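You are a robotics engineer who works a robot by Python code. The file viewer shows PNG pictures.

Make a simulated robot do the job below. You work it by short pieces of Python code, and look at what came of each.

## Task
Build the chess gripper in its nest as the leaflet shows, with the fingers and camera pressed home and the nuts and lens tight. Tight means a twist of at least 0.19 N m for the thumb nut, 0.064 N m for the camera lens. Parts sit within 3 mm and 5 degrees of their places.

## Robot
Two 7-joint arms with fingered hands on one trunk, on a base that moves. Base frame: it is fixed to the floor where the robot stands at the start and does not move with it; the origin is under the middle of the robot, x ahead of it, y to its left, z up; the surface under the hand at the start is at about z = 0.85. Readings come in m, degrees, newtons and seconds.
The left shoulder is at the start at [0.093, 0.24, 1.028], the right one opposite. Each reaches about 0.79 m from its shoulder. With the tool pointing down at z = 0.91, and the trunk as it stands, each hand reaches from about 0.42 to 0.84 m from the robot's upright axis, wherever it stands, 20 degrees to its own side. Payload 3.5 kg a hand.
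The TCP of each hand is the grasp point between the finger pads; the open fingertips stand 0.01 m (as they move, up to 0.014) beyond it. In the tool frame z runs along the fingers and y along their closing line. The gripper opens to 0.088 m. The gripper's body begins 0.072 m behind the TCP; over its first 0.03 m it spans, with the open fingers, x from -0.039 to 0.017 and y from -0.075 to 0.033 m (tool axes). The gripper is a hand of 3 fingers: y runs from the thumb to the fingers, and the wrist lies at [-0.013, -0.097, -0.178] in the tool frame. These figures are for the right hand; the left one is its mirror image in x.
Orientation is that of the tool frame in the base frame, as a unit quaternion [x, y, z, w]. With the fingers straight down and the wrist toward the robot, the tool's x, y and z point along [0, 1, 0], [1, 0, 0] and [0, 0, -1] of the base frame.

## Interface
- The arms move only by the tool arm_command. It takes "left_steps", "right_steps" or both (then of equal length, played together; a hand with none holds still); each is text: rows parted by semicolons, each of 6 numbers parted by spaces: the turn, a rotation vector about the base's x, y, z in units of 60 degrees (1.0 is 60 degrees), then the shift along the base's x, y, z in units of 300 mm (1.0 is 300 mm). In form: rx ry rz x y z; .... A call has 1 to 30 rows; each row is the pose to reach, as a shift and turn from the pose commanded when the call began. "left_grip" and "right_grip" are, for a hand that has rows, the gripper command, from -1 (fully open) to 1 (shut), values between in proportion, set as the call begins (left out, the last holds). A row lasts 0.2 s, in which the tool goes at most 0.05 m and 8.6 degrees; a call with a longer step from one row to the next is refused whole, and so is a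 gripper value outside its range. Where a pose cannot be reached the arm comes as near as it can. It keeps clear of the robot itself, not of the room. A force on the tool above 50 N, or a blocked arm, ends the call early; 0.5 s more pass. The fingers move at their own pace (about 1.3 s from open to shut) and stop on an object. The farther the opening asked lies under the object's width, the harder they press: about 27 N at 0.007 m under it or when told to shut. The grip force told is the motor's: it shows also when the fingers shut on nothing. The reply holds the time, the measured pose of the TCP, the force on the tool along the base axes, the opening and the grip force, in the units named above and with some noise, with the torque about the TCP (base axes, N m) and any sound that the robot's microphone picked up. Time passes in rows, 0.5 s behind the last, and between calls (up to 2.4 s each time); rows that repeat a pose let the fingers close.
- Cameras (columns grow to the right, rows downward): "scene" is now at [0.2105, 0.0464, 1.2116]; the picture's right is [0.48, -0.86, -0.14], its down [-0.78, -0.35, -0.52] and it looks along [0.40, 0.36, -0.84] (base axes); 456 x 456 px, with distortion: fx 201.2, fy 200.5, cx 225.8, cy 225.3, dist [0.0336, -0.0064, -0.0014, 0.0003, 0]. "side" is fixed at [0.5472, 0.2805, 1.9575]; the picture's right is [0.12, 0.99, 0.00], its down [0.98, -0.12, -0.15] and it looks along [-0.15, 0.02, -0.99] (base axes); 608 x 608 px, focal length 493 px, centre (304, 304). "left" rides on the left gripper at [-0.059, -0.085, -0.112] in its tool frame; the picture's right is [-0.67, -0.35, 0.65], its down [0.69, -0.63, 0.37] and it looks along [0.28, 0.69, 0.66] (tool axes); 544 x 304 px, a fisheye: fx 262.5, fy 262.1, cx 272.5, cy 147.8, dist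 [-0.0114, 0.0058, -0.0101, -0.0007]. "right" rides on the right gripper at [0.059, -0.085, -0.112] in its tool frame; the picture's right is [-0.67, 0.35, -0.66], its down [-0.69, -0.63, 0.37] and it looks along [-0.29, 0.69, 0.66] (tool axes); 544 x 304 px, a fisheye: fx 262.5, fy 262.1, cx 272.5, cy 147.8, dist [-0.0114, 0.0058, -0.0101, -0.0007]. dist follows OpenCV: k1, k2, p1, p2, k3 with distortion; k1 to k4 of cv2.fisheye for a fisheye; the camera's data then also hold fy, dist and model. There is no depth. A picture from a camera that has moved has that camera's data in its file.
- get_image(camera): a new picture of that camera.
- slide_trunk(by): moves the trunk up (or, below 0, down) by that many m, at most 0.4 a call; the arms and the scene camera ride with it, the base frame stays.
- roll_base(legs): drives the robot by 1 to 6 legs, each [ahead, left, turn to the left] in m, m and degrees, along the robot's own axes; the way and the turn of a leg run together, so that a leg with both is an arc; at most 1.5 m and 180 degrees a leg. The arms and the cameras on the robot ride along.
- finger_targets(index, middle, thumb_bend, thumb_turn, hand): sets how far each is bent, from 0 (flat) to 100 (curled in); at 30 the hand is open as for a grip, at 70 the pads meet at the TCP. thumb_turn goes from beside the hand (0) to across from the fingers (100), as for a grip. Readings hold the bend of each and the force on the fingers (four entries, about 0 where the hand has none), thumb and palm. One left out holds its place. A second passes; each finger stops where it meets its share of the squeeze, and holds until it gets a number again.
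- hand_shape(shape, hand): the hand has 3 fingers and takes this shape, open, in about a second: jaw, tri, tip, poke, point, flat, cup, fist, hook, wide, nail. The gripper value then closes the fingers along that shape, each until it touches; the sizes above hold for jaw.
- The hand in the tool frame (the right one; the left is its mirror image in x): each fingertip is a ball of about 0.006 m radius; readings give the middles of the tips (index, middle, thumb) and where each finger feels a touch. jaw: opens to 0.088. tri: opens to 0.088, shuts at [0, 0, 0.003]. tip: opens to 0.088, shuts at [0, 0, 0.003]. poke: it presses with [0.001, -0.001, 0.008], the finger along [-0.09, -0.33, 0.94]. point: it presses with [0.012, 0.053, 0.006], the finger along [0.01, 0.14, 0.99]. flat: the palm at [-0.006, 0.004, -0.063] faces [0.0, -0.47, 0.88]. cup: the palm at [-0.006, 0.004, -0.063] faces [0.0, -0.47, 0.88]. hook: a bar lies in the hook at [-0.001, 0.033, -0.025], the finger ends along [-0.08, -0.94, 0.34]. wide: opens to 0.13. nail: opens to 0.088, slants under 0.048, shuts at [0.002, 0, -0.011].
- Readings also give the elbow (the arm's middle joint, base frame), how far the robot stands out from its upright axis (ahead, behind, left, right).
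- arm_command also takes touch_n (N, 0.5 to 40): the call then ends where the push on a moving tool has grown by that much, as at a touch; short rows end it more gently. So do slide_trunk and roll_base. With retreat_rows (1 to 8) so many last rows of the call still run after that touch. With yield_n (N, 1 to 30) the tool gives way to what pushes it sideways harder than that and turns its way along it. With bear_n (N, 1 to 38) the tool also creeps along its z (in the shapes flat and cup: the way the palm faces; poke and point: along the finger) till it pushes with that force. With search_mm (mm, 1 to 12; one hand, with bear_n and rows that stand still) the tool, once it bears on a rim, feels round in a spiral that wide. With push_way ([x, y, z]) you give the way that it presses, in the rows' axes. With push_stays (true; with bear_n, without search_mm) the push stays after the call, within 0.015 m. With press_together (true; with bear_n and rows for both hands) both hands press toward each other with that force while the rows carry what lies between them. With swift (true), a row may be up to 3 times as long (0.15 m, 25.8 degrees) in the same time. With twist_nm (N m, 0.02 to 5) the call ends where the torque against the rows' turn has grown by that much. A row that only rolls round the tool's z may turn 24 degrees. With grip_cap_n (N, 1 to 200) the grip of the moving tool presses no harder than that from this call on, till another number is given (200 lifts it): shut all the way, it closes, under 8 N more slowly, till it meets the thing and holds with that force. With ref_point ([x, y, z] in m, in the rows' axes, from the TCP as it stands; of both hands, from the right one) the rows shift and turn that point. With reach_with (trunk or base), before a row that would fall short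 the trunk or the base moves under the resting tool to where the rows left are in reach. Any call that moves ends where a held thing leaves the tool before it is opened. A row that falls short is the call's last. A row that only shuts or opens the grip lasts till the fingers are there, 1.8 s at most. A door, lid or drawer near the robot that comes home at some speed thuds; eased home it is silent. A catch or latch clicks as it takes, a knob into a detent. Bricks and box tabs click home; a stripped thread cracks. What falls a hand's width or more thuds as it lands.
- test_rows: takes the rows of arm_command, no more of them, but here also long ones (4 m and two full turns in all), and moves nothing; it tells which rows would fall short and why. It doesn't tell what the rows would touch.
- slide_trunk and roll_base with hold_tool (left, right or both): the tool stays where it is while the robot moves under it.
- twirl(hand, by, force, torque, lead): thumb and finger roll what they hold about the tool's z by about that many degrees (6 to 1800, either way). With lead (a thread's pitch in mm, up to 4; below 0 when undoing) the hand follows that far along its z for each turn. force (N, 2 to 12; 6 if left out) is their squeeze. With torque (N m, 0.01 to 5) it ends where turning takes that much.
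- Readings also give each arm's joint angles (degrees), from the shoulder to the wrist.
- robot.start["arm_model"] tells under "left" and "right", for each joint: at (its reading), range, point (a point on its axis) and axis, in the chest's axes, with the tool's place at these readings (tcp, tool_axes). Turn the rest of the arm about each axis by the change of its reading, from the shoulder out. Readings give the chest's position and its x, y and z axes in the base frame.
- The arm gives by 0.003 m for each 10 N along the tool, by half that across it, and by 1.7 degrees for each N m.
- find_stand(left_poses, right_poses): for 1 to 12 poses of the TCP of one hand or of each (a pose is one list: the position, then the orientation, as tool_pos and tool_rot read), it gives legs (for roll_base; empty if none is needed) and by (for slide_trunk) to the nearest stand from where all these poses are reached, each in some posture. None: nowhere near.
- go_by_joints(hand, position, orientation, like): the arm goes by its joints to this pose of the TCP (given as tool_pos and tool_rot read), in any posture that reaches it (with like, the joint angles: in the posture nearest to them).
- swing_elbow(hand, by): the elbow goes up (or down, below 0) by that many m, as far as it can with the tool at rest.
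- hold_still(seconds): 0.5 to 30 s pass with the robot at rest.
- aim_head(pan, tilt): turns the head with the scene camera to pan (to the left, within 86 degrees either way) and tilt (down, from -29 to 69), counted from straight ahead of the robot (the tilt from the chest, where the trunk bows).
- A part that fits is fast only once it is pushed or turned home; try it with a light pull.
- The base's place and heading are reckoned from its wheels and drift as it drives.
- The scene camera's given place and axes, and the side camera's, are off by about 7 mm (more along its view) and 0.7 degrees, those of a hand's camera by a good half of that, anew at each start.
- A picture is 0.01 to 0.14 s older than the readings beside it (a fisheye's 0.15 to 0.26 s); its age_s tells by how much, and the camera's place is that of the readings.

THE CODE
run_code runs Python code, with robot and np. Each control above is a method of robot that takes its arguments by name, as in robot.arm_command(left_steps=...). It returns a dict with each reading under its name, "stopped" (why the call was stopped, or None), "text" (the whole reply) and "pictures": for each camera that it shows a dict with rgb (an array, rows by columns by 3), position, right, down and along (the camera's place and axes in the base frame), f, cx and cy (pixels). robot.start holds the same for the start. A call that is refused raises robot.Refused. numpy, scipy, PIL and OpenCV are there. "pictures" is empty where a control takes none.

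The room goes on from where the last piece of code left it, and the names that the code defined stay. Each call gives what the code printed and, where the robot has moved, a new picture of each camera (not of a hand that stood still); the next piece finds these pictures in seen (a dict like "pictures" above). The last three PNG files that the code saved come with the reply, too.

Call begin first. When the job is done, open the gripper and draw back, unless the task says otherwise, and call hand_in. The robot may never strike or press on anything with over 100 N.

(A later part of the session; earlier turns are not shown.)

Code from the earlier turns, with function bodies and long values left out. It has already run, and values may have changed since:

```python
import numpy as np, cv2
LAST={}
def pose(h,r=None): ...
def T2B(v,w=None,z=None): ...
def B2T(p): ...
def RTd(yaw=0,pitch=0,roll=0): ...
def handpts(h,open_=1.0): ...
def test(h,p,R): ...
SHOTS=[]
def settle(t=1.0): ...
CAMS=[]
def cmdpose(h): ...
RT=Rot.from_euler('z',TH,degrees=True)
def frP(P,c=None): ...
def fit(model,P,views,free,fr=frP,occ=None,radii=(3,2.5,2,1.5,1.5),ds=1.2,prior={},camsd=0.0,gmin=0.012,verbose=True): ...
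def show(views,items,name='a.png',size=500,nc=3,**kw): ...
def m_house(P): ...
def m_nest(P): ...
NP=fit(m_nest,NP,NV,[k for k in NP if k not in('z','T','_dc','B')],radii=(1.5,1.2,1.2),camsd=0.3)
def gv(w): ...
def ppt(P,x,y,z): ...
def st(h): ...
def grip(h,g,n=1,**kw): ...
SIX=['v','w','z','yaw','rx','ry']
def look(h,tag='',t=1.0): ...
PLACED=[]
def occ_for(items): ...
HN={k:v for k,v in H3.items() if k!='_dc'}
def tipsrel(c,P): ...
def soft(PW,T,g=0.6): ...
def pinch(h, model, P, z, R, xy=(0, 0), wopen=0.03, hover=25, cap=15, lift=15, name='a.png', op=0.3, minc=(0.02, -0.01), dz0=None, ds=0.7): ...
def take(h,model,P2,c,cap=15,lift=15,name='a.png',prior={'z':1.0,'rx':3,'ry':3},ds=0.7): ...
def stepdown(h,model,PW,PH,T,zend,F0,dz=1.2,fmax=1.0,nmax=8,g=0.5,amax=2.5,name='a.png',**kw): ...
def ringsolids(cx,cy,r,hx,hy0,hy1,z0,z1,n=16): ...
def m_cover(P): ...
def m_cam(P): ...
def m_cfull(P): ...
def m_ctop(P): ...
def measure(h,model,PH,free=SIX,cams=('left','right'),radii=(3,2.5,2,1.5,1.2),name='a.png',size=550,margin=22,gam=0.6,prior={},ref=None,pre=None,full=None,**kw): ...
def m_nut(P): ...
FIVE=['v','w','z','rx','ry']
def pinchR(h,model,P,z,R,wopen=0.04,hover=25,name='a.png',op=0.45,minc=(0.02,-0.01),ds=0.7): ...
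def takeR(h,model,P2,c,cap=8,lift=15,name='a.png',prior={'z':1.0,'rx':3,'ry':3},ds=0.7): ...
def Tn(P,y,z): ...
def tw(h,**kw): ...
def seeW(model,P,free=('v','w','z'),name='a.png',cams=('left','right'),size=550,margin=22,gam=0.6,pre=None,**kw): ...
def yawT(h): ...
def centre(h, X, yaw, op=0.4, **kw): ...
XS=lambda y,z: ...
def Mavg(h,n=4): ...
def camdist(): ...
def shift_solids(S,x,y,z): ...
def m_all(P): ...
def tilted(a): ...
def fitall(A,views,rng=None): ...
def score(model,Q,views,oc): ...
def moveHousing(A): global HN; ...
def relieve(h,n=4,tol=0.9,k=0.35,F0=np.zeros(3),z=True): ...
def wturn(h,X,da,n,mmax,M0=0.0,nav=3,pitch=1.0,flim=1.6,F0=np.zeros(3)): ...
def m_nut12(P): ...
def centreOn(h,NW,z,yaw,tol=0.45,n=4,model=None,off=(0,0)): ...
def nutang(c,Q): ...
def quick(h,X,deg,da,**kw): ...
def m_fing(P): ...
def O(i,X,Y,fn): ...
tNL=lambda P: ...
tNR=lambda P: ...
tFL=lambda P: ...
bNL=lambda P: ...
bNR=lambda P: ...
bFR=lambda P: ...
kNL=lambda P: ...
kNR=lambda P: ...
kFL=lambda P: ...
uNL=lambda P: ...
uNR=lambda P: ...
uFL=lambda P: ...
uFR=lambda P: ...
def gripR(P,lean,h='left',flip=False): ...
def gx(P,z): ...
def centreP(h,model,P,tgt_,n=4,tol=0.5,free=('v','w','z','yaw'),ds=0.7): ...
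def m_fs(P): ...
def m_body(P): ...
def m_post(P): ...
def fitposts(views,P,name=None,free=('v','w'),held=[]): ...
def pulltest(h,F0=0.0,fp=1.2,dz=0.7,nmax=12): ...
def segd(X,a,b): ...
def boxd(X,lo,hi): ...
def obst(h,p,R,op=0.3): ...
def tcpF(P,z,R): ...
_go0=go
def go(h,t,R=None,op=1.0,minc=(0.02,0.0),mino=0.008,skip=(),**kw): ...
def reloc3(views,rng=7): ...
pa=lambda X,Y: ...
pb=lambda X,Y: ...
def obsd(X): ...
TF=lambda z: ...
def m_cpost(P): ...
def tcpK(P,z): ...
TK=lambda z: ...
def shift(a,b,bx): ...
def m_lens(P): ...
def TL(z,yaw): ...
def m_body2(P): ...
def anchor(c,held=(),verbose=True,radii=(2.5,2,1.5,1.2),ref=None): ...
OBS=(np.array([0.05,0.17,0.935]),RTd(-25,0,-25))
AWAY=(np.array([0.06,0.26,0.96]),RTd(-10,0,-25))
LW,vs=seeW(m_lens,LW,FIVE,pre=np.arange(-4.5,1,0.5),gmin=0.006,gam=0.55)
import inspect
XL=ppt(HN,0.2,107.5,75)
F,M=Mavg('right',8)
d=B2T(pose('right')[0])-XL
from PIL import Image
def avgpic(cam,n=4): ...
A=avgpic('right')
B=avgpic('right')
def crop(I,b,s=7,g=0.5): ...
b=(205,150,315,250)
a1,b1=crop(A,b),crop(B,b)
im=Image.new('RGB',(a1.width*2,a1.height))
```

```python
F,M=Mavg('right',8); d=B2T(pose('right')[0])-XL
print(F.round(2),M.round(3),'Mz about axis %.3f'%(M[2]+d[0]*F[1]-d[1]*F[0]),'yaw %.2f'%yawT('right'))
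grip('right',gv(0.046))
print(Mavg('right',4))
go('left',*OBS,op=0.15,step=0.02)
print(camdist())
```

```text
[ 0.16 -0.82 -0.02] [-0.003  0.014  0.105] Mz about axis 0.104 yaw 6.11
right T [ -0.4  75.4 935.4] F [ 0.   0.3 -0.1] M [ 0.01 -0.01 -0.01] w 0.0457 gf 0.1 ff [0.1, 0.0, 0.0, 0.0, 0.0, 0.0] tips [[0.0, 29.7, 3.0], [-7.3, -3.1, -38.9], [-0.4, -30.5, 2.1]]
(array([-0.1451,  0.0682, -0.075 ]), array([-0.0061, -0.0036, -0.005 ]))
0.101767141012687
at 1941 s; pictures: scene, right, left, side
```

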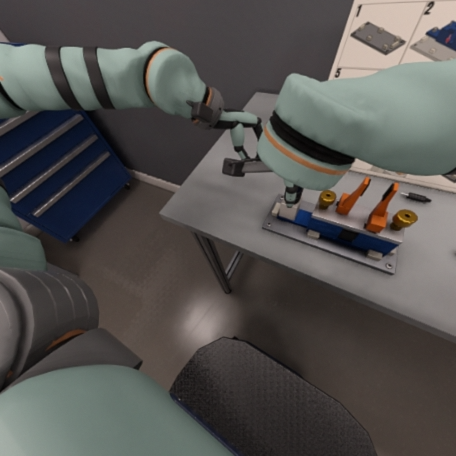

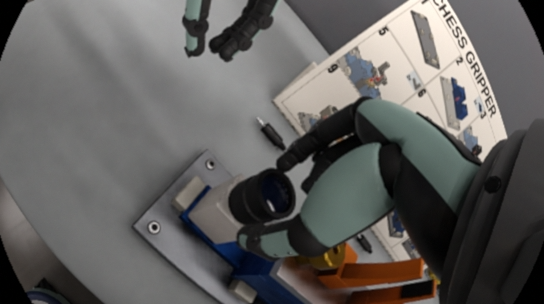

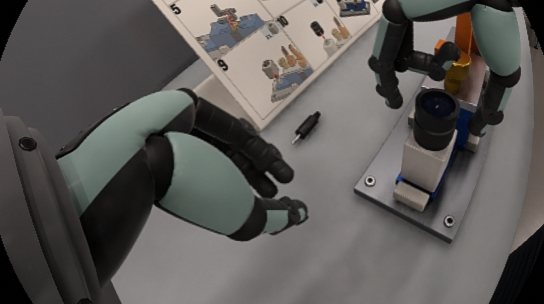

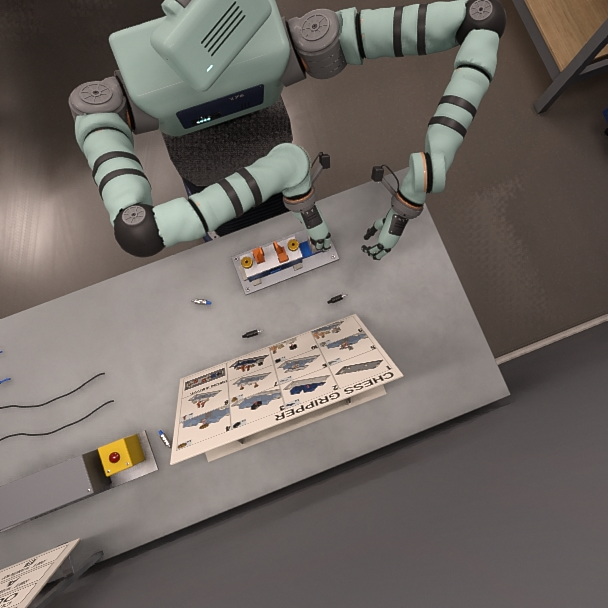

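```python
Q,vs=seeW(m_lens,LW,free=('v','w','z','rx','ry'),gmin=0.006,gam=0.5)
print({k:round(float(v),2) for k,v in Q.items()})
A=avgpic('left',5)
crop(A,(380,70,490,220),s=7,g=0.55).save('b.png')
crop(A,(150,0,400,140),s=5,g=0.9).save('c.png')
```

```text
anchor left [-1.2  0.8  1. ]; anchor right [-1.1  0.4  0.8]; fit n 507 med px 0.20 inl 0.84 v=-0.76(0.11) w=74.69(0.11) z=912.82(0.09) rx=0.02(0.23) ry=0.41(0.24)
 in housing: x=0.22 y=107.33 z=54.54 yaw=-12.72 rx=0.02 ry=0.41
{'v': -0.76, 'w': 74.69, 'z': 912.82, 'yaw': -12.65, 'rx': 0.02, 'ry': 0.41, 'R': 14.95, 'H': 27.45, 'ri': 11.88}
at 1942 s; pictures: scene, side, a.png, b.png, c.png
```

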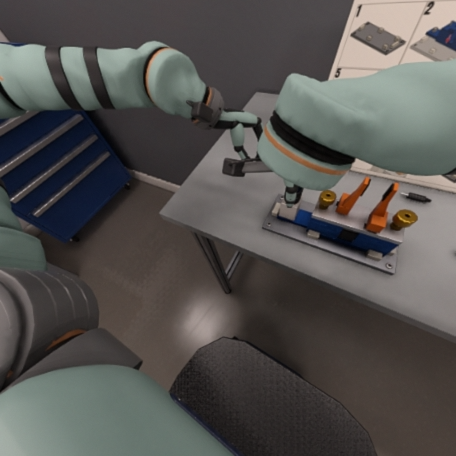

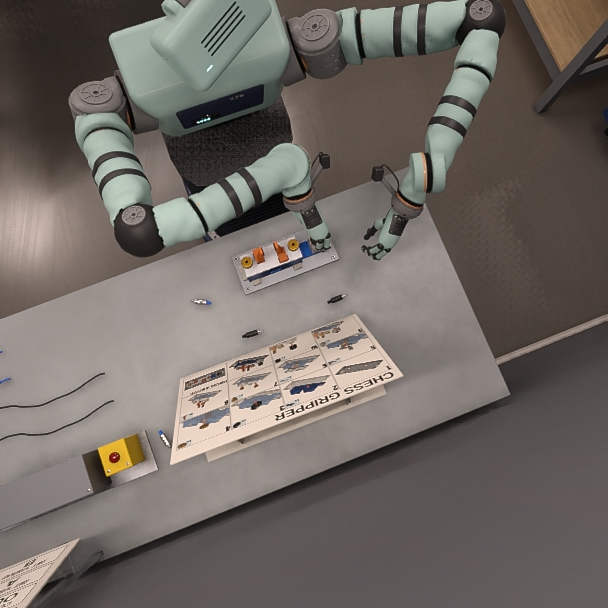

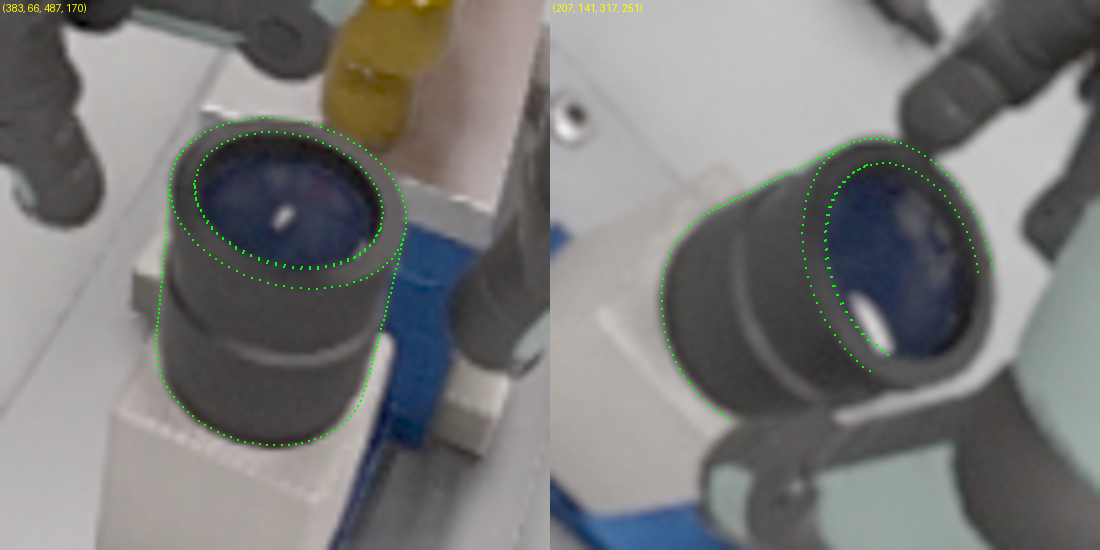

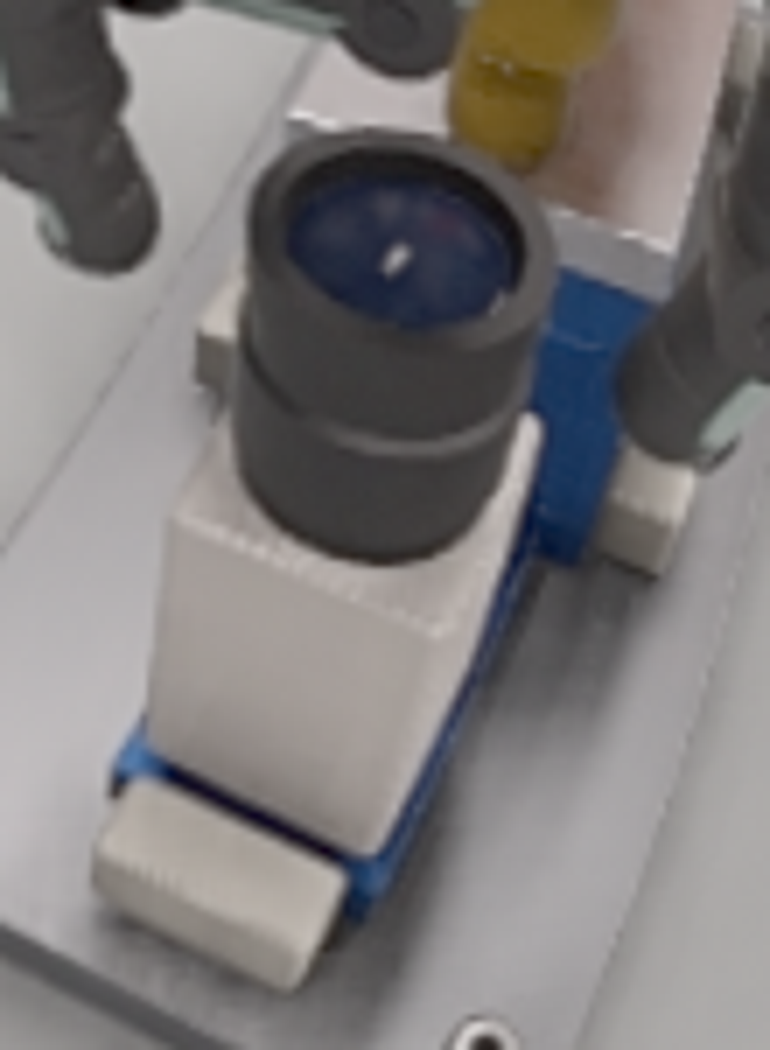

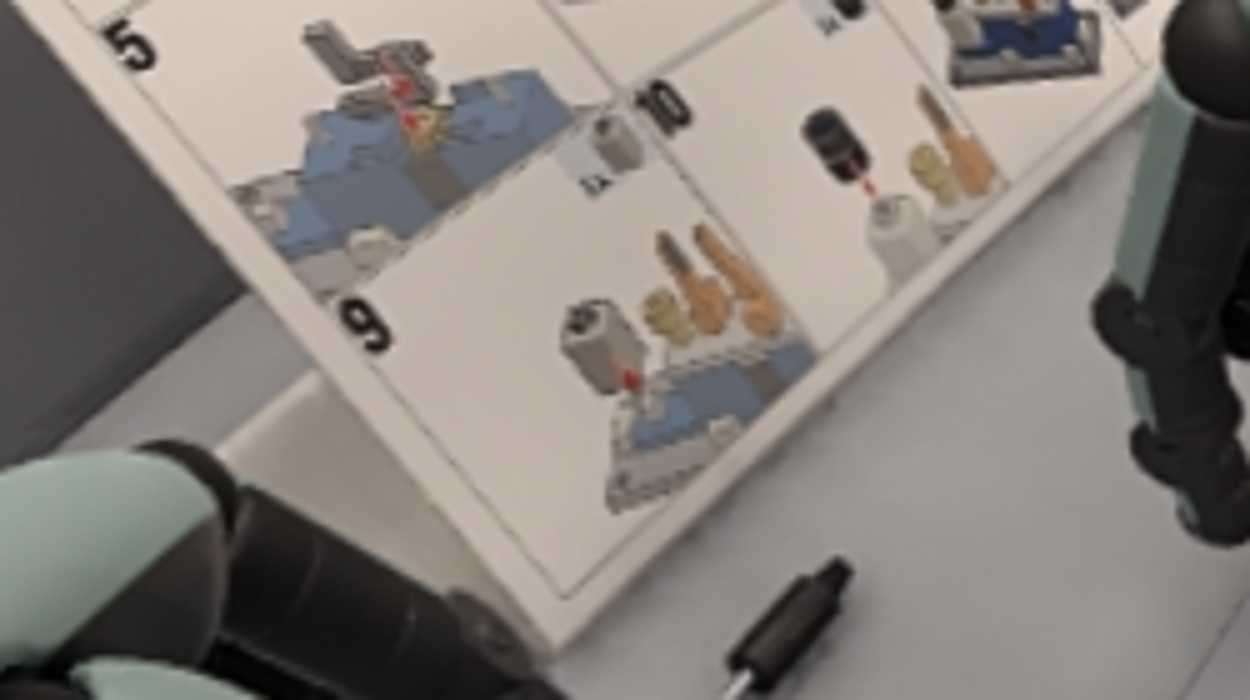

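```python
LW=Q
p,R=cmdpose('right'); t=B2T(p); print(t, R.as_matrix().round(2))
print(obst('right',p,R,0.52))
for dz in (0.02,0.05,0.09):
    print(dz,{k:round(v,3) for k,v in obst('right',p+[0,0,dz],R,0.52).items()})
go('left',*AWAY,op=0.15,step=0.02)
go('right',t+[0,0,0.03],R,op=0.52,step=0.008,touch_n=3)
st('right')
```

```text
[-0.0007  0.0747  0.936 ] [[-0.35  0.94  0.02]
 [ 0.94  0.35  0.01]
 [-0.    0.02 -1.  ]]
{'housing': 0.032, 'nuts': 0.036, 'fing0': 0.048, 'fing1': 0.078, 'ybox': 0.536, 'wall': 0.433, 'leaf': 0.159, 'stand': 0.169}
0.02 {'housing': 0.044, 'nuts': 0.038, 'fing0': 0.058, 'fing1': 0.086, 'ybox': 0.539, 'wall': 0.433, 'leaf': 0.169, 'stand': 0.179}
0.05 {'housing': 0.069, 'nuts': 0.052, 'fing0': 0.075, 'fing1': 0.102, 'ybox': 0.542, 'wall': 0.433, 'leaf': 0.184, 'stand': 0.196}
0.09 {'housing': 0.106, 'nuts': 0.082, 'fing0': 0.083, 'fing1': 0.112, 'ybox': 0.549, 'wall': 0.433, 'leaf': 0.204, 'stand': 0.223}
right T [ -0.4  74.  967.1] F [-0.2  0.1 -0.2] M [-0.01 -0.05  0.  ] w 0.0457 gf 0.1 ff [0.0, 0.1, 0.0, 0.0, 0.0, 0.0] tips [[0.0, 29.7, 3.0], [-7.3, -3.1, -38.9], [-0.4, -30.5, 2.1]]
at 1945 s; pictures: scene, right, left, side
```

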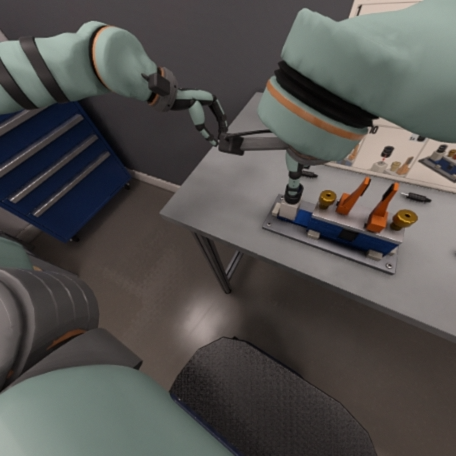

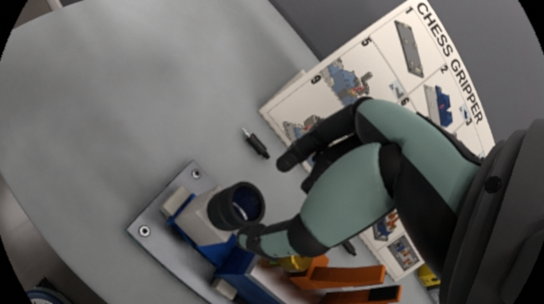

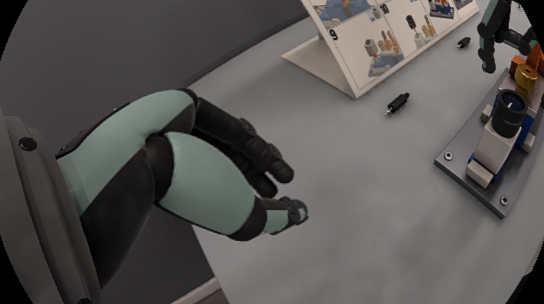

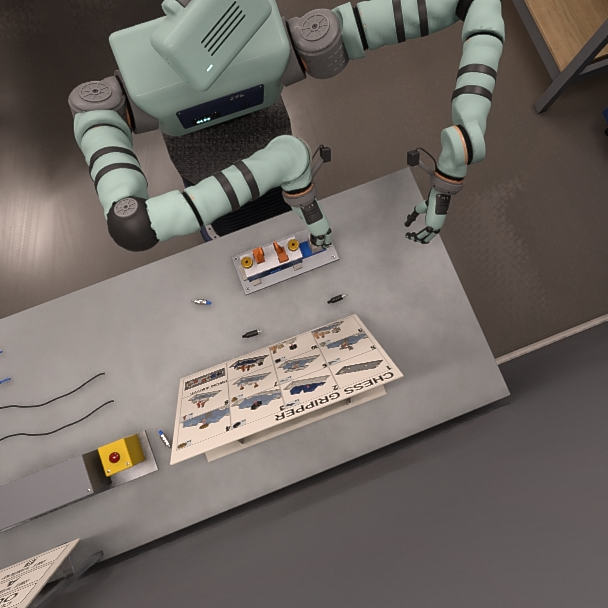

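```python
p,R=cmdpose('right'); t=B2T(p)
go('right',[t[0],t[1],1.045],R,op=0.52,step=0.015)
go('right',[-0.03,-0.17,1.045],R,op=0.52,step=0.02)
st('right')
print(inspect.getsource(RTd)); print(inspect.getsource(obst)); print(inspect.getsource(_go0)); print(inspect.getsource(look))
```

```text
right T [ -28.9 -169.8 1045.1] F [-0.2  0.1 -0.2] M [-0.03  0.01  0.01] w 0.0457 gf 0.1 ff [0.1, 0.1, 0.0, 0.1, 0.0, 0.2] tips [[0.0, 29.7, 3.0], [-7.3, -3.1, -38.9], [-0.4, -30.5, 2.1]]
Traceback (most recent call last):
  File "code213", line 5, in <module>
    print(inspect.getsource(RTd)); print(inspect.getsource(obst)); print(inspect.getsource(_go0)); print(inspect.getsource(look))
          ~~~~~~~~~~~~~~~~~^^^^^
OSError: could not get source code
at 1950 s; pictures: scene, right, side
```

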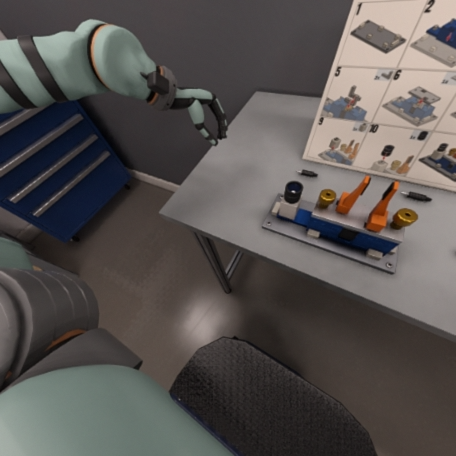

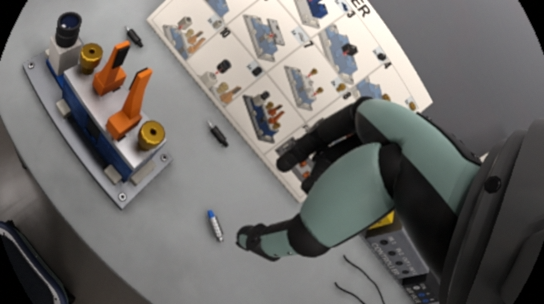

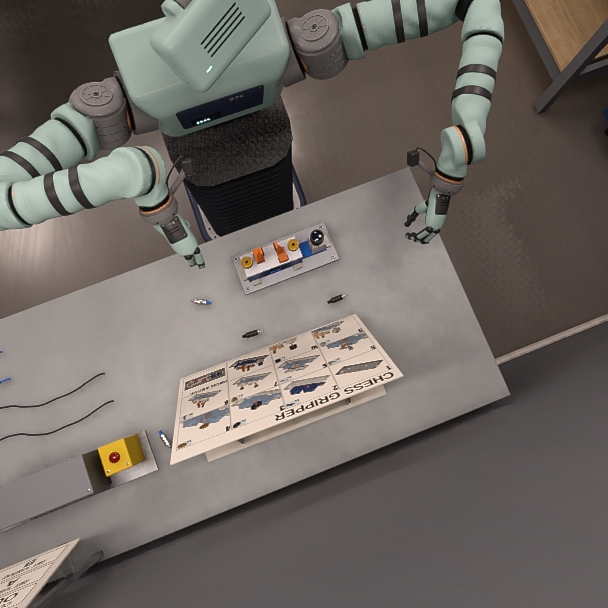

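```python
print(RTd(0,0,0).as_matrix().round(2)); print(RTd(0,25,0).as_matrix().round(2)); print(RTd(10,25,0).as_matrix().round(2))
for y in range(-60,60,5):
    for pt in (25,-25):
        if (RTd(y,pt,0)*OBS[1].inv()).magnitude()<0.06: print('OBS',y,pt)
        if (RTd(y,pt,0)*AWAY[1].inv()).magnitude()<0.06: print('AWAY',y,pt)
```

```text
[[-0.25  0.97  0.  ]
 [ 0.97  0.25  0.  ]
 [ 0.    0.   -1.  ]]
[[-0.25  0.88  0.41]
 [ 0.97  0.23  0.1 ]
 [ 0.    0.42 -0.91]]
[[-0.41  0.83  0.38]
 [ 0.91  0.37  0.17]
 [ 0.    0.42 -0.91]]
at 1950 s; pictures: none, as the robot has not moved
```

```python
cp=np.array([-0.059,-0.085,-0.112]); cr=np.array([-0.67,-0.35,0.65]); cd=np.array([0.69,-0.63,0.37]); ca=np.array([0.28,0.69,0.66])
Xg=T2B(ppt(HN,0.2,107.5,53)); HP=handpts('left',0.15)
c=[]
for yaw in range(-70,21,10):
  for pt in range(20,66,10):
    for ro in (-30,-15,0,15,30):
      R=RTd(yaw,pt,ro)
      for az in range(90,181,15):   # direction lens->camera in T, 90 = left, 180 = toward robot
        for dist in (0.11,0.14):
          ct=B2T(Xg)+[dist*np.cos(np.radians(az)),dist*np.sin(np.radians(az)),0.012]
          cb=T2B(ct); p=cb-R.apply(cp); d=R.inv().apply(Xg-cb); d/=np.linalg.norm(d)
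          ax=np.degrees(np.arctan2(d@cr,d@ca)); ay=np.degrees(np.arctan2(d@cd,d@ca))
          if not(12<ax<42 and abs(ay)<20): continue
          X=B2T(p+R.apply(HP[:,:3])); 
          zt=(X[:,2]-HP[:,3]).min()-0.85
          dl=(np.hypot(*(X[:,:2]-B2T(Xg)[:2]).T)-HP[:,3]).min()-0.025
          if zt<0.03 or dl<0.04: continue
          o=obst('left',p,R,0.15)
          if min(o.values())<0.035: continue
          c.append(((R*AWAY[1].inv()).magnitude(),yaw,pt,ro,az,dist,round(ax),round(ay),round(zt,3),round(dl,3),B2T(p).round(3)))
c.sort(key=lambda x:x[0]); print(len(c))
for x in c[:25]: print(x)
```

```text
50
(0.888845428015943, -10, 50, -15, 135, 0.11, 40, -17, np.float64(0.033), np.float64(0.063), array([0.073, 0.154, 0.909]))
(0.888845428015943, -10, 50, -15, 135, 0.14, 40, -19, np.float64(0.033), np.float64(0.076), array([0.052, 0.176, 0.909]))
(0.889893334245145, -20, 50, -15, 135, 0.11, 31, -10, np.float64(0.033), np.float64(0.046), array([0.071, 0.128, 0.909]))
(0.889893334245145, -20, 50, -15, 135, 0.14, 31, -11, np.float64(0.033), np.float64(0.052), array([0.05 , 0.149, 0.909]))
(0.9192762135580126, 0, 50, -15, 150, 0.11, 36, -13, np.float64(0.033), np.float64(0.055), array([0.053, 0.158, 0.909]))
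(0.9192762135580126, 0, 50, -15, 150, 0.14, 35, -15, np.float64(0.033), np.float64(0.064), array([0.027, 0.173, 0.909]))
(0.9223122280811813, -30, 50, -15, 120, 0.11, 36, -13, np.float64(0.033), np.float64(0.055), array([0.087, 0.12 , 0.909]))
(0.9223122280811813, -30, 50, -15, 120, 0.14, 35, -15, np.float64(0.033), np.float64(0.064), array([0.072, 0.146, 0.909]))
(0.9588251555548863, -30, 50, 0, 135, 0.11, 32, -15, np.float64(0.047), np.float64(0.043), array([0.073, 0.134, 0.916]))
(0.9588251555548863, -30, 50, 0, 135, 0.14, 31, -16, np.float64(0.047), np.float64(0.05), array([0.051, 0.155, 0.916]))
(0.9693574965055373, -10, 50, 0, 150, 0.11, 36, -19, np.float64(0.047), np.float64(0.051), array([0.053, 0.164, 0.916]))
(0.9782408577925035, 10, 50, -15, 165, 0.11, 31, -10, np.float64(0.033), np.float64(0.046), array([0.035, 0.157, 0.909]))
(0.9782408577925035, 10, 50, -15, 165, 0.14, 31, -11, np.float64(0.033), np.float64(0.052), array([0.006, 0.165, 0.909]))
(0.9829908912386334, -40, 50, -15, 105, 0.11, 40, -17, np.float64(0.033), np.float64(0.063), array([0.103, 0.107, 0.909]))
(0.9829908912386334, -40, 50, -15, 105, 0.14, 40, -19, np.float64(0.033), np.float64(0.076), array([0.095, 0.136, 0.909]))
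(0.9967957821034862, -40, 50, 0, 120, 0.11, 36, -19, np.float64(0.047), np.float64(0.051), array([0.09 , 0.125, 0.916]))
(1.0169605418446896, 0, 50, 0, 165, 0.11, 32, -15, np.float64(0.047), np.float64(0.043), array([0.033, 0.162, 0.916]))
(1.0169605418446896, 0, 50, 0, 165, 0.14, 31, -16, np.float64(0.047), np.float64(0.05), array([0.004, 0.17 , 0.916]))
(1.0609707403579085, 20, 50, -15, 165, 0.11, 40, -17, np.float64(0.033), np.float64(0.063), array([0.024, 0.181, 0.909]))
(1.0609707403579085, 20, 50, -15, 165, 0.14, 40, -19, np.float64(0.033), np.float64(0.076), array([-0.005,  0.188,  0.909]))
(1.0670968802233358, -50, 50, -15, 105, 0.11, 31, -10, np.float64(0.033), np.float64(0.046), array([0.088, 0.085, 0.909]))
(1.0670968802233358, -50, 50, -15, 105, 0.14, 31, -11, np.float64(0.033), np.float64(0.052), array([0.08 , 0.114, 0.909]))
(1.0708880053625625, -40, 50, 15, 135, 0.14, 31, -19, np.float64(0.051), np.float64(0.045), array([0.052, 0.159, 0.929]))
(1.1033388794383665, -10, 50, 15, 165, 0.14, 31, -19, np.float64(0.051), np.float64(0.045), array([0.003, 0.174, 0.929]))
(1.1041263443706175, -30, 60, 0, 135, 0.11, 38, -7, np.float64(0.036), np.float64(0.042), array([0.072, 0.134, 0.941]))
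at 1950 s; pictures: none, as the robot has not moved
```

```python
Rl=RTd(-5,50,0)
print(test('left',T2B([0.03,0.20,0.98]),Rl))
print(test('left',T2B([0.03,0.17,0.917]),Rl))
```

```text
left hand would fall short: row 4, 5 (row 4: joint 4, 5 at its end (1 is at the shoulder); short by 0.011 m and 9.0 degrees; the last pose is in reach with the trunk moved by 0.05 m; with reach_with the robot looks for a place from which the rows are in reach)
left fingertips at the last pose, as now bent (base frame): [[0.264, 0.472, 0.988], [0.261, 0.486, 0.988], [0.247, 0.474, 0.968]]
left hand would fall short: row 3, 4, 5 (row 3: joint 4, 5 at its end (1 is at the shoulder); short by 0.01 m and 5.0 degrees; the last pose is in reach with the trunk moved by 0.05 m; with reach_with the robot looks for a place from which the rows are in reach)
left fingertips at the last pose, as now bent (base frame): [[0.271, 0.443, 0.925], [0.269, 0.457, 0.925], [0.255, 0.445, 0.905]]
at 1950 s; pictures: scene, side
```

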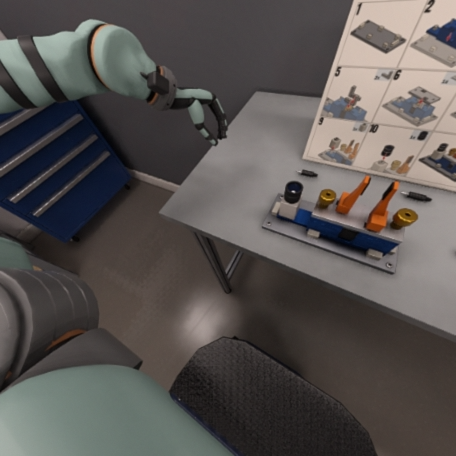

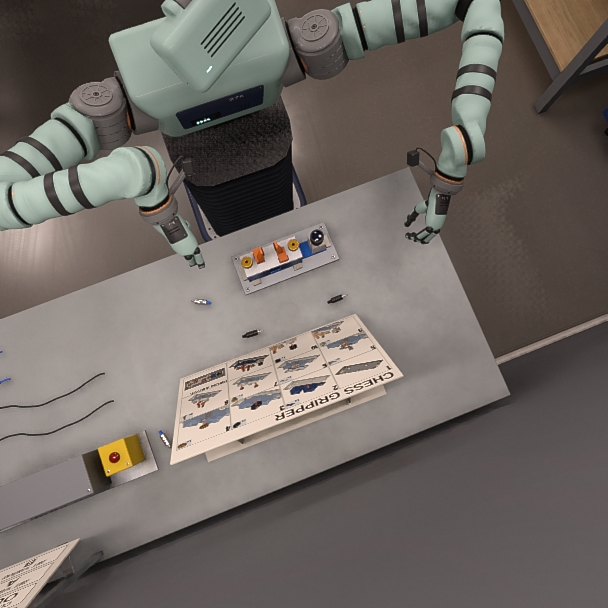

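```python
ok=[]
for x in c:
    R=RTd(x[1],x[2],x[3]); tx=test('left',T2B(x[-1]),R)
    if 'every row' in tx: ok.append(x); print(x)
print(len(ok))
```

```text
(0.888845428015943, -10, 50, -15, 135, 0.14, 40, -19, np.float64(0.033), np.float64(0.076), array([0.052, 0.176, 0.909]))
(0.889893334245145, -20, 50, -15, 135, 0.11, 31, -10, np.float64(0.033), np.float64(0.046), array([0.071, 0.128, 0.909]))
(0.889893334245145, -20, 50, -15, 135, 0.14, 31, -11, np.float64(0.033), np.float64(0.052), array([0.05 , 0.149, 0.909]))
(0.9223122280811813, -30, 50, -15, 120, 0.11, 36, -13, np.float64(0.033), np.float64(0.055), array([0.087, 0.12 , 0.909]))
(0.9223122280811813, -30, 50, -15, 120, 0.14, 35, -15, np.float64(0.033), np.float64(0.064), array([0.072, 0.146, 0.909]))
(0.9588251555548863, -30, 50, 0, 135, 0.11, 32, -15, np.float64(0.047), np.float64(0.043), array([0.073, 0.134, 0.916]))
(0.9588251555548863, -30, 50, 0, 135, 0.14, 31, -16, np.float64(0.047), np.float64(0.05), array([0.051, 0.155, 0.916]))
(0.9829908912386334, -40, 50, -15, 105, 0.11, 40, -17, np.float64(0.033), np.float64(0.063), array([0.103, 0.107, 0.909]))
(0.9967957821034862, -40, 50, 0, 120, 0.11, 36, -19, np.float64(0.047), np.float64(0.051), array([0.09 , 0.125, 0.916]))
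(1.1041263443706175, -30, 60, 0, 135, 0.11, 38, -7, np.float64(0.036), np.float64(0.042), array([0.072, 0.134, 0.941]))
(1.1041263443706175, -30, 60, 0, 135, 0.14, 37, -8, np.float64(0.036), np.float64(0.05), array([0.051, 0.155, 0.941]))
(1.1295954875442915, -40, 60, 0, 120, 0.11, 42, -12, np.float64(0.036), np.float64(0.051), array([0.089, 0.126, 0.941]))
(1.1295954875442915, -40, 60, 0, 120, 0.14, 41, -13, np.float64(0.036), np.float64(0.062), array([0.074, 0.152, 0.941]))
(1.1448830284449836, -60, 50, 0, 105, 0.11, 32, -15, np.float64(0.047), np.float64(0.043), array([0.092, 0.089, 0.916]))
(1.2463954363186898, -60, 60, 0, 105, 0.11, 38, -7, np.float64(0.036), np.float64(0.042), array([0.092, 0.09 , 0.941]))
(1.2538914221698219, -70, 50, 15, 105, 0.14, 31, -19, np.float64(0.051), np.float64(0.045), array([0.087, 0.121, 0.929]))
16
at 1950 s; pictures: scene, side
```

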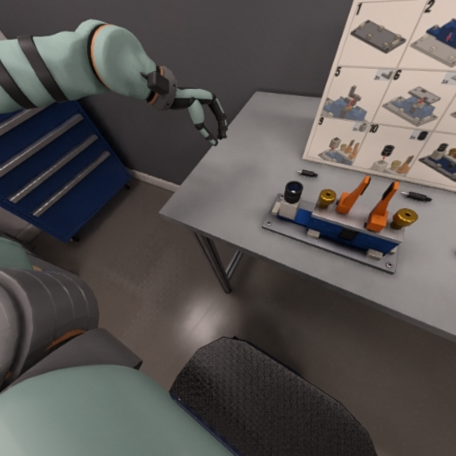

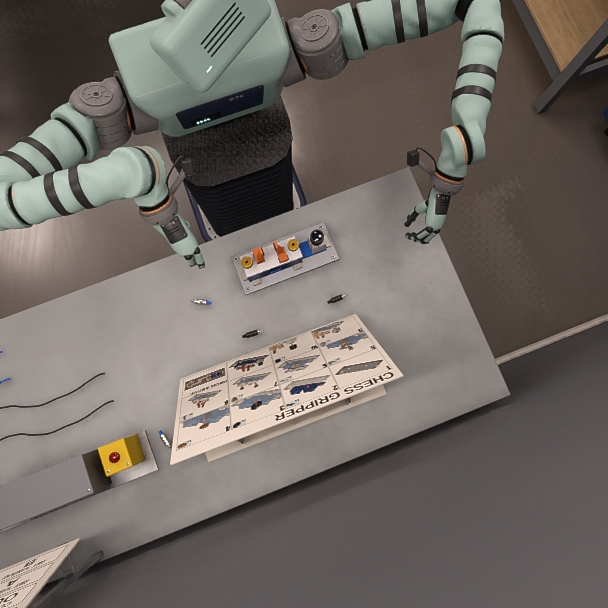

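```python
Rl=RTd(-30,50,0)
go('left',[0.06,0.22,0.96],Rl,op=0.15,step=0.02)
st('left'); print(LAST.get('left_elbow'))
r=go('left',[0.066,0.145,0.917],Rl,op=0.15,step=0.01,touch_n=3); print(r['stopped'])
settle(0.8); st('left'); print(LAST.get('left_elbow'))
A=avgpic('left',5)
Image.fromarray((np.clip(A/255,0,1)**0.7*255).astype('uint8')).resize((1632,912),Image.BICUBIC).save('a.png')
```

```text
left T [ 59.3 222.  960.1] F [0.2 0.  0.1] M [0.01 0.01 0.05] w 0.0107 gf 0.1 ff [0.1, 0.0, 0.0, 0.0, 0.1, 0.0] tips [[-5.0, 11.8, 2.8], [8.7, 11.9, 3.3], [-0.2, -13.2, 2.7]]
[-0.1694, 0.6794, 0.9368]
None
left T [ 64.3 144.7 916.9] F [ 0.  -0.1 -0. ] M [ 0.01 -0.02 -0.02] w 0.0107 gf 0.1 ff [0.1, 0.0, 0.0, 0.1, 0.0, 0.0] tips [[-5.0, 11.8, 2.8], [8.7, 11.9, 3.3], [-0.2, -13.2, 2.7]]
[-0.1145, 0.6162, 0.8245]
at 1959 s; pictures: scene, left, side, a.png
```

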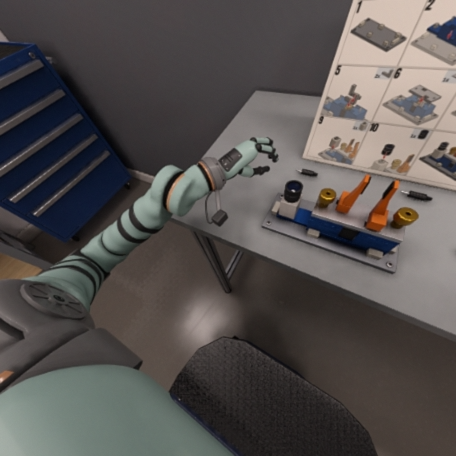

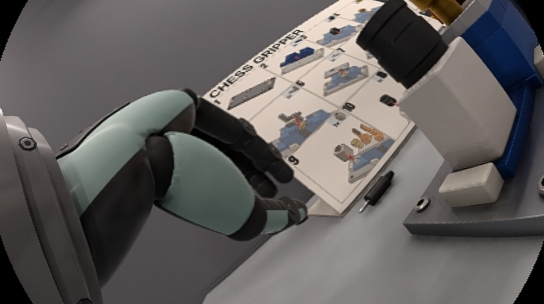

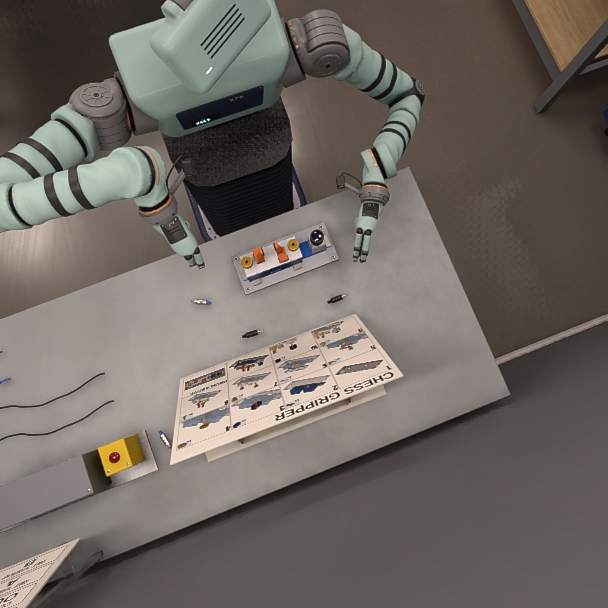

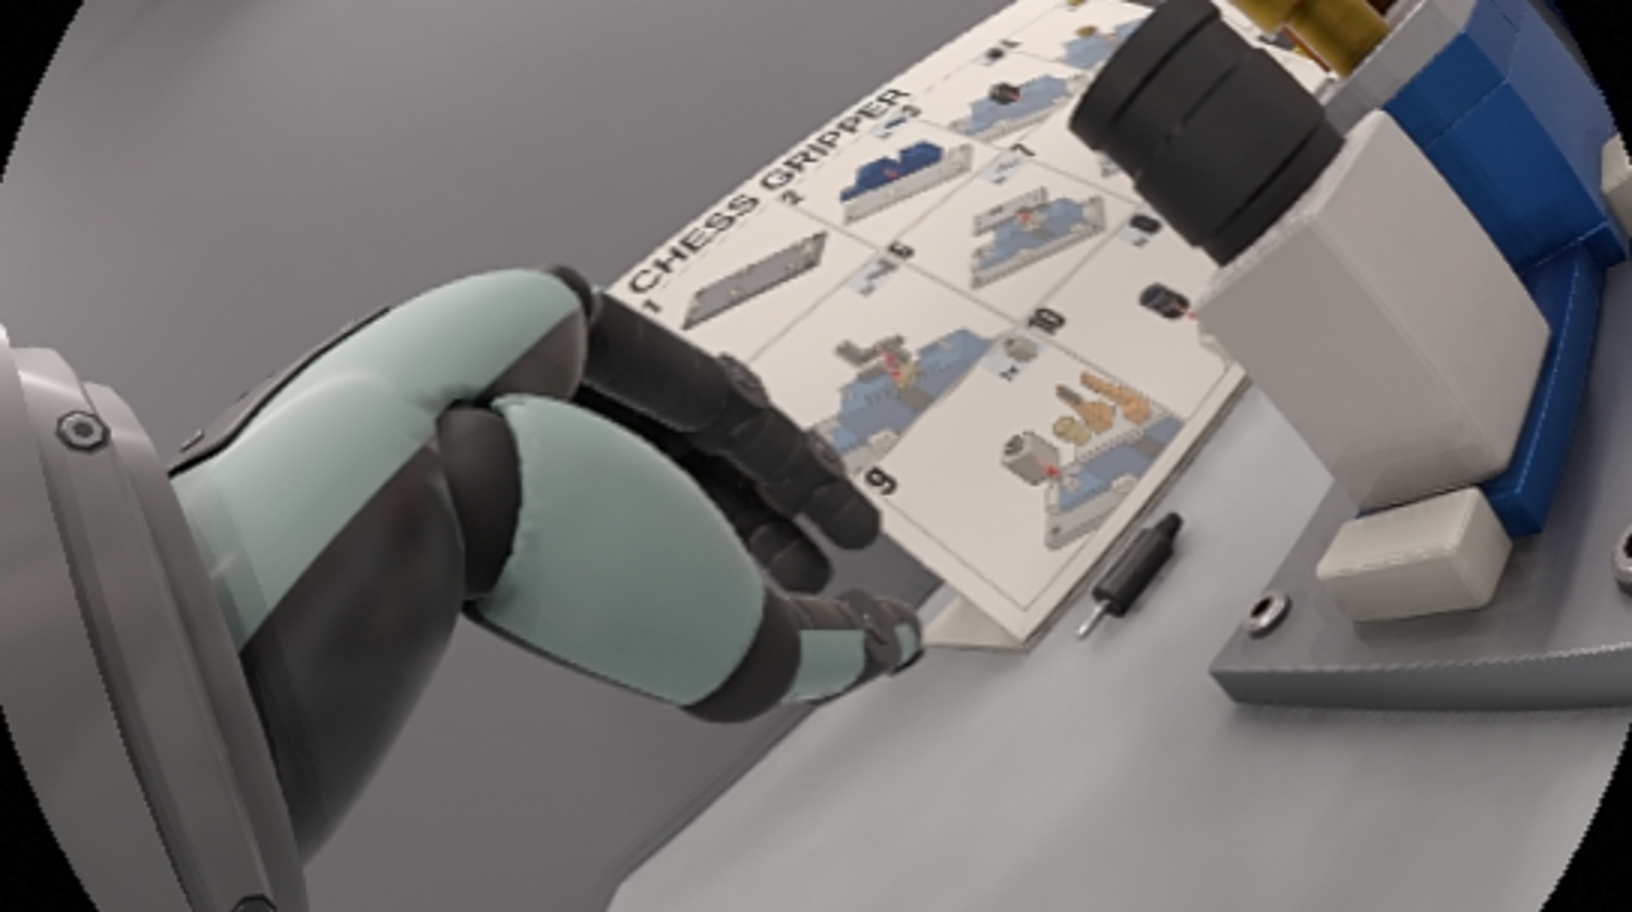

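```python
crop(A,(385,15,475,105),s=11,g=0.5).rotate(-48,Image.BICUBIC).save('b.png')
```

```text
at 1959 s; pictures: b.png
```

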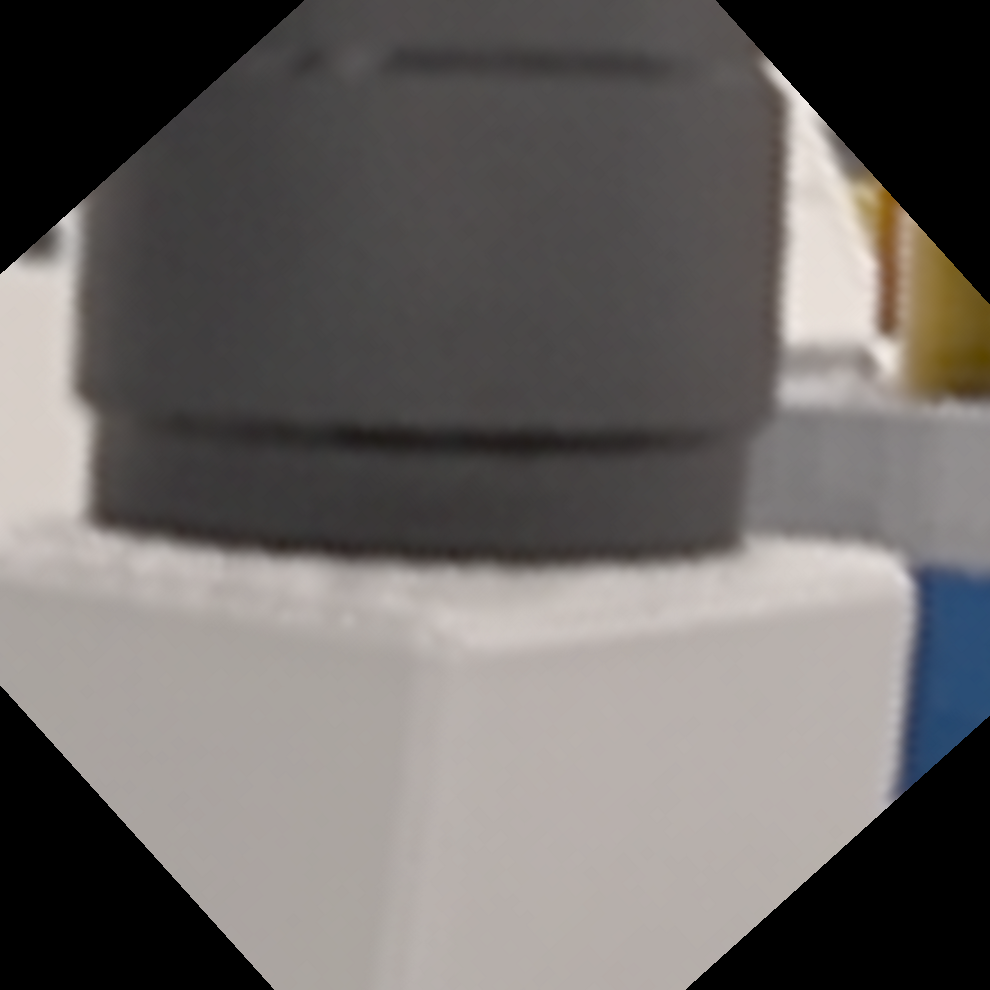

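```python
import os
cL=look('left',t=0.5)
KNp=PLACED[-1][1]
oc=occ_for([(m_house,HN)])
Pk=fit(m_cam,KNp,[cL],['v','w','z'],occ=occ_for([(m_nest,NP),(m_lens,LW)]),radii=(6,4,3,2),ds=0.8); Pk.pop('_dc',None)
d=np.array([Pk[k]-KNp[k] for k in 'vwz']); print(d)
cA=dict(cL,position=cL['position']-RT.apply(d*1e-3))
show([cA],[(m_lens,LW,frP,oc),(m_cam,KNp,frP,oc)],'a.png',size=900,margin=10,gam=0.5)
print(type(SHOTS[-1]), SHOTS[-1].keys() if isinstance(SHOTS[-1],dict) else SHOTS[-1])
print(type(CAMS[-1]), CAMS[-1].keys() if isinstance(CAMS[-1],dict) else CAMS[-1])
print(len(os.listdir('pics')), sorted(os.listdir('pics'))[-5:])
```

```text
fit n 313 med px 0.29 inl 0.71 v=-4.42(0.08) w=78.07(0.11) z=870.09(0.05)
[-3.2371  2.4058  1.4135]
<class 'dict'> dict_keys(['position', 'right', 'down', 'along', 'f', 'cx', 'cy', 'fy', 'dist', 'model', 'age_s', 'rgb', 'tag', 'cam', 'tp', 'tR', 'base'])
<class 'dict'> dict_keys(['position', 'right', 'down', 'along', 'f', 'cx', 'cy', 'fy', 'dist', 'model', 'age_s', 'rgb', 'tag', 'cam', 'tp', 'tR', 'base', 'tips', 'frame', 'others'])
2754 ['999_right.png', '999_scene.json', '999_scene.png', '999_side.json', '999_side.png']
at 1960 s; pictures: scene, side, a.png
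```

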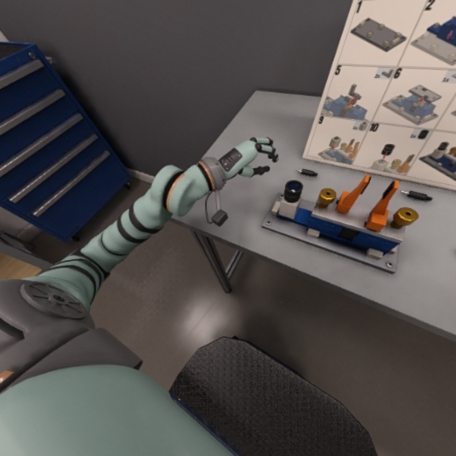

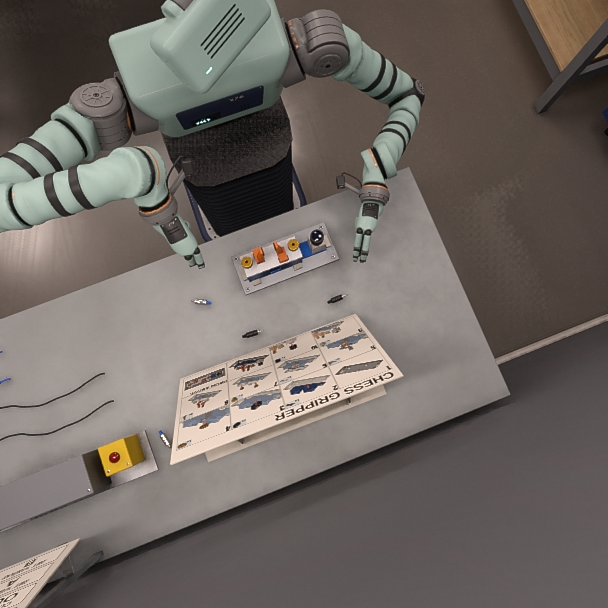

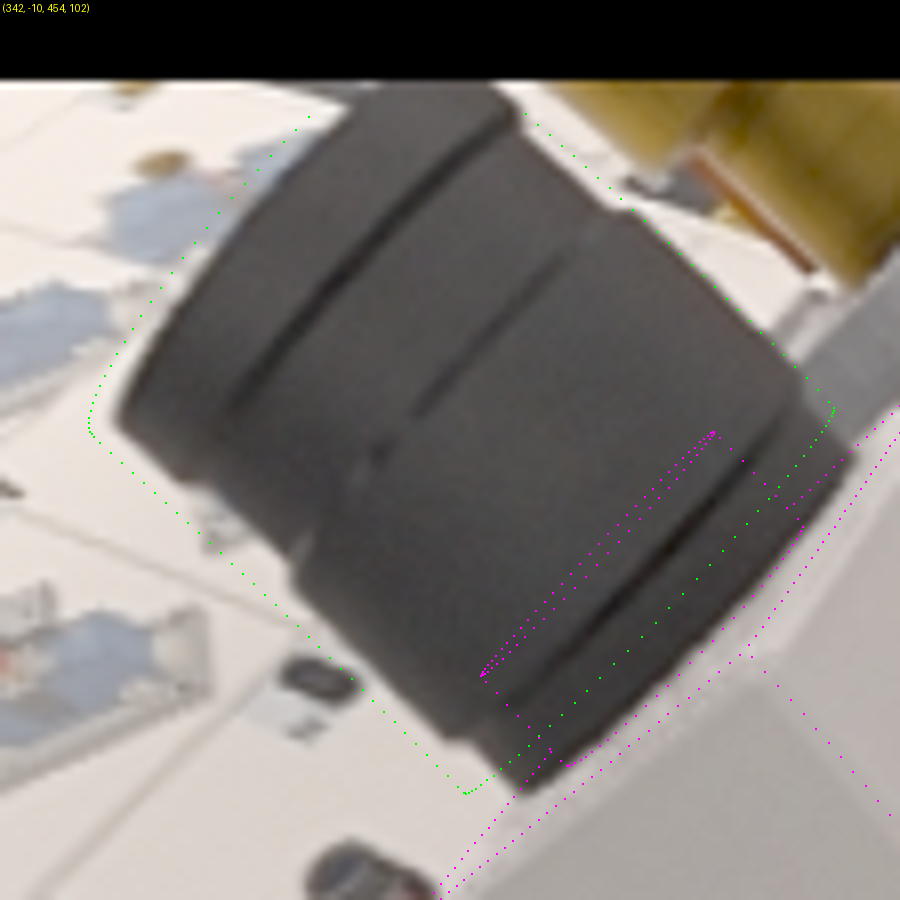

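```python
go('left',[0.06,0.22,0.96],Rl,op=0.15,step=0.012)
go('left',*AWAY,op=0.15,step=0.02)
st('left')
print(FIVE); print(SIX); print([m.__name__ for m,P in PLACED])
```

```text
left T [ 60.  262.3 960.4] F [ 0.1 -0.3  0.2] M [-0.01  0.03  0.  ] w 0.0107 gf 0.0 ff [0.1, 0.0, 0.1, 0.0, 0.0, 0.0] tips [[-5.0, 11.8, 2.8], [8.7, 11.9, 3.3], [-0.2, -13.2, 2.7]]
['v', 'w', 'z', 'rx', 'ry']
['v', 'w', 'z', 'yaw', 'rx', 'ry']
['m_servo', 'm_gear', 'm_rack', 'm_rack', 'm_cfull', 'm_nut', 'm_nut', 'm_fing', 'm_fing', 'm_cam']
at 1964 s; pictures: scene, left, side
```

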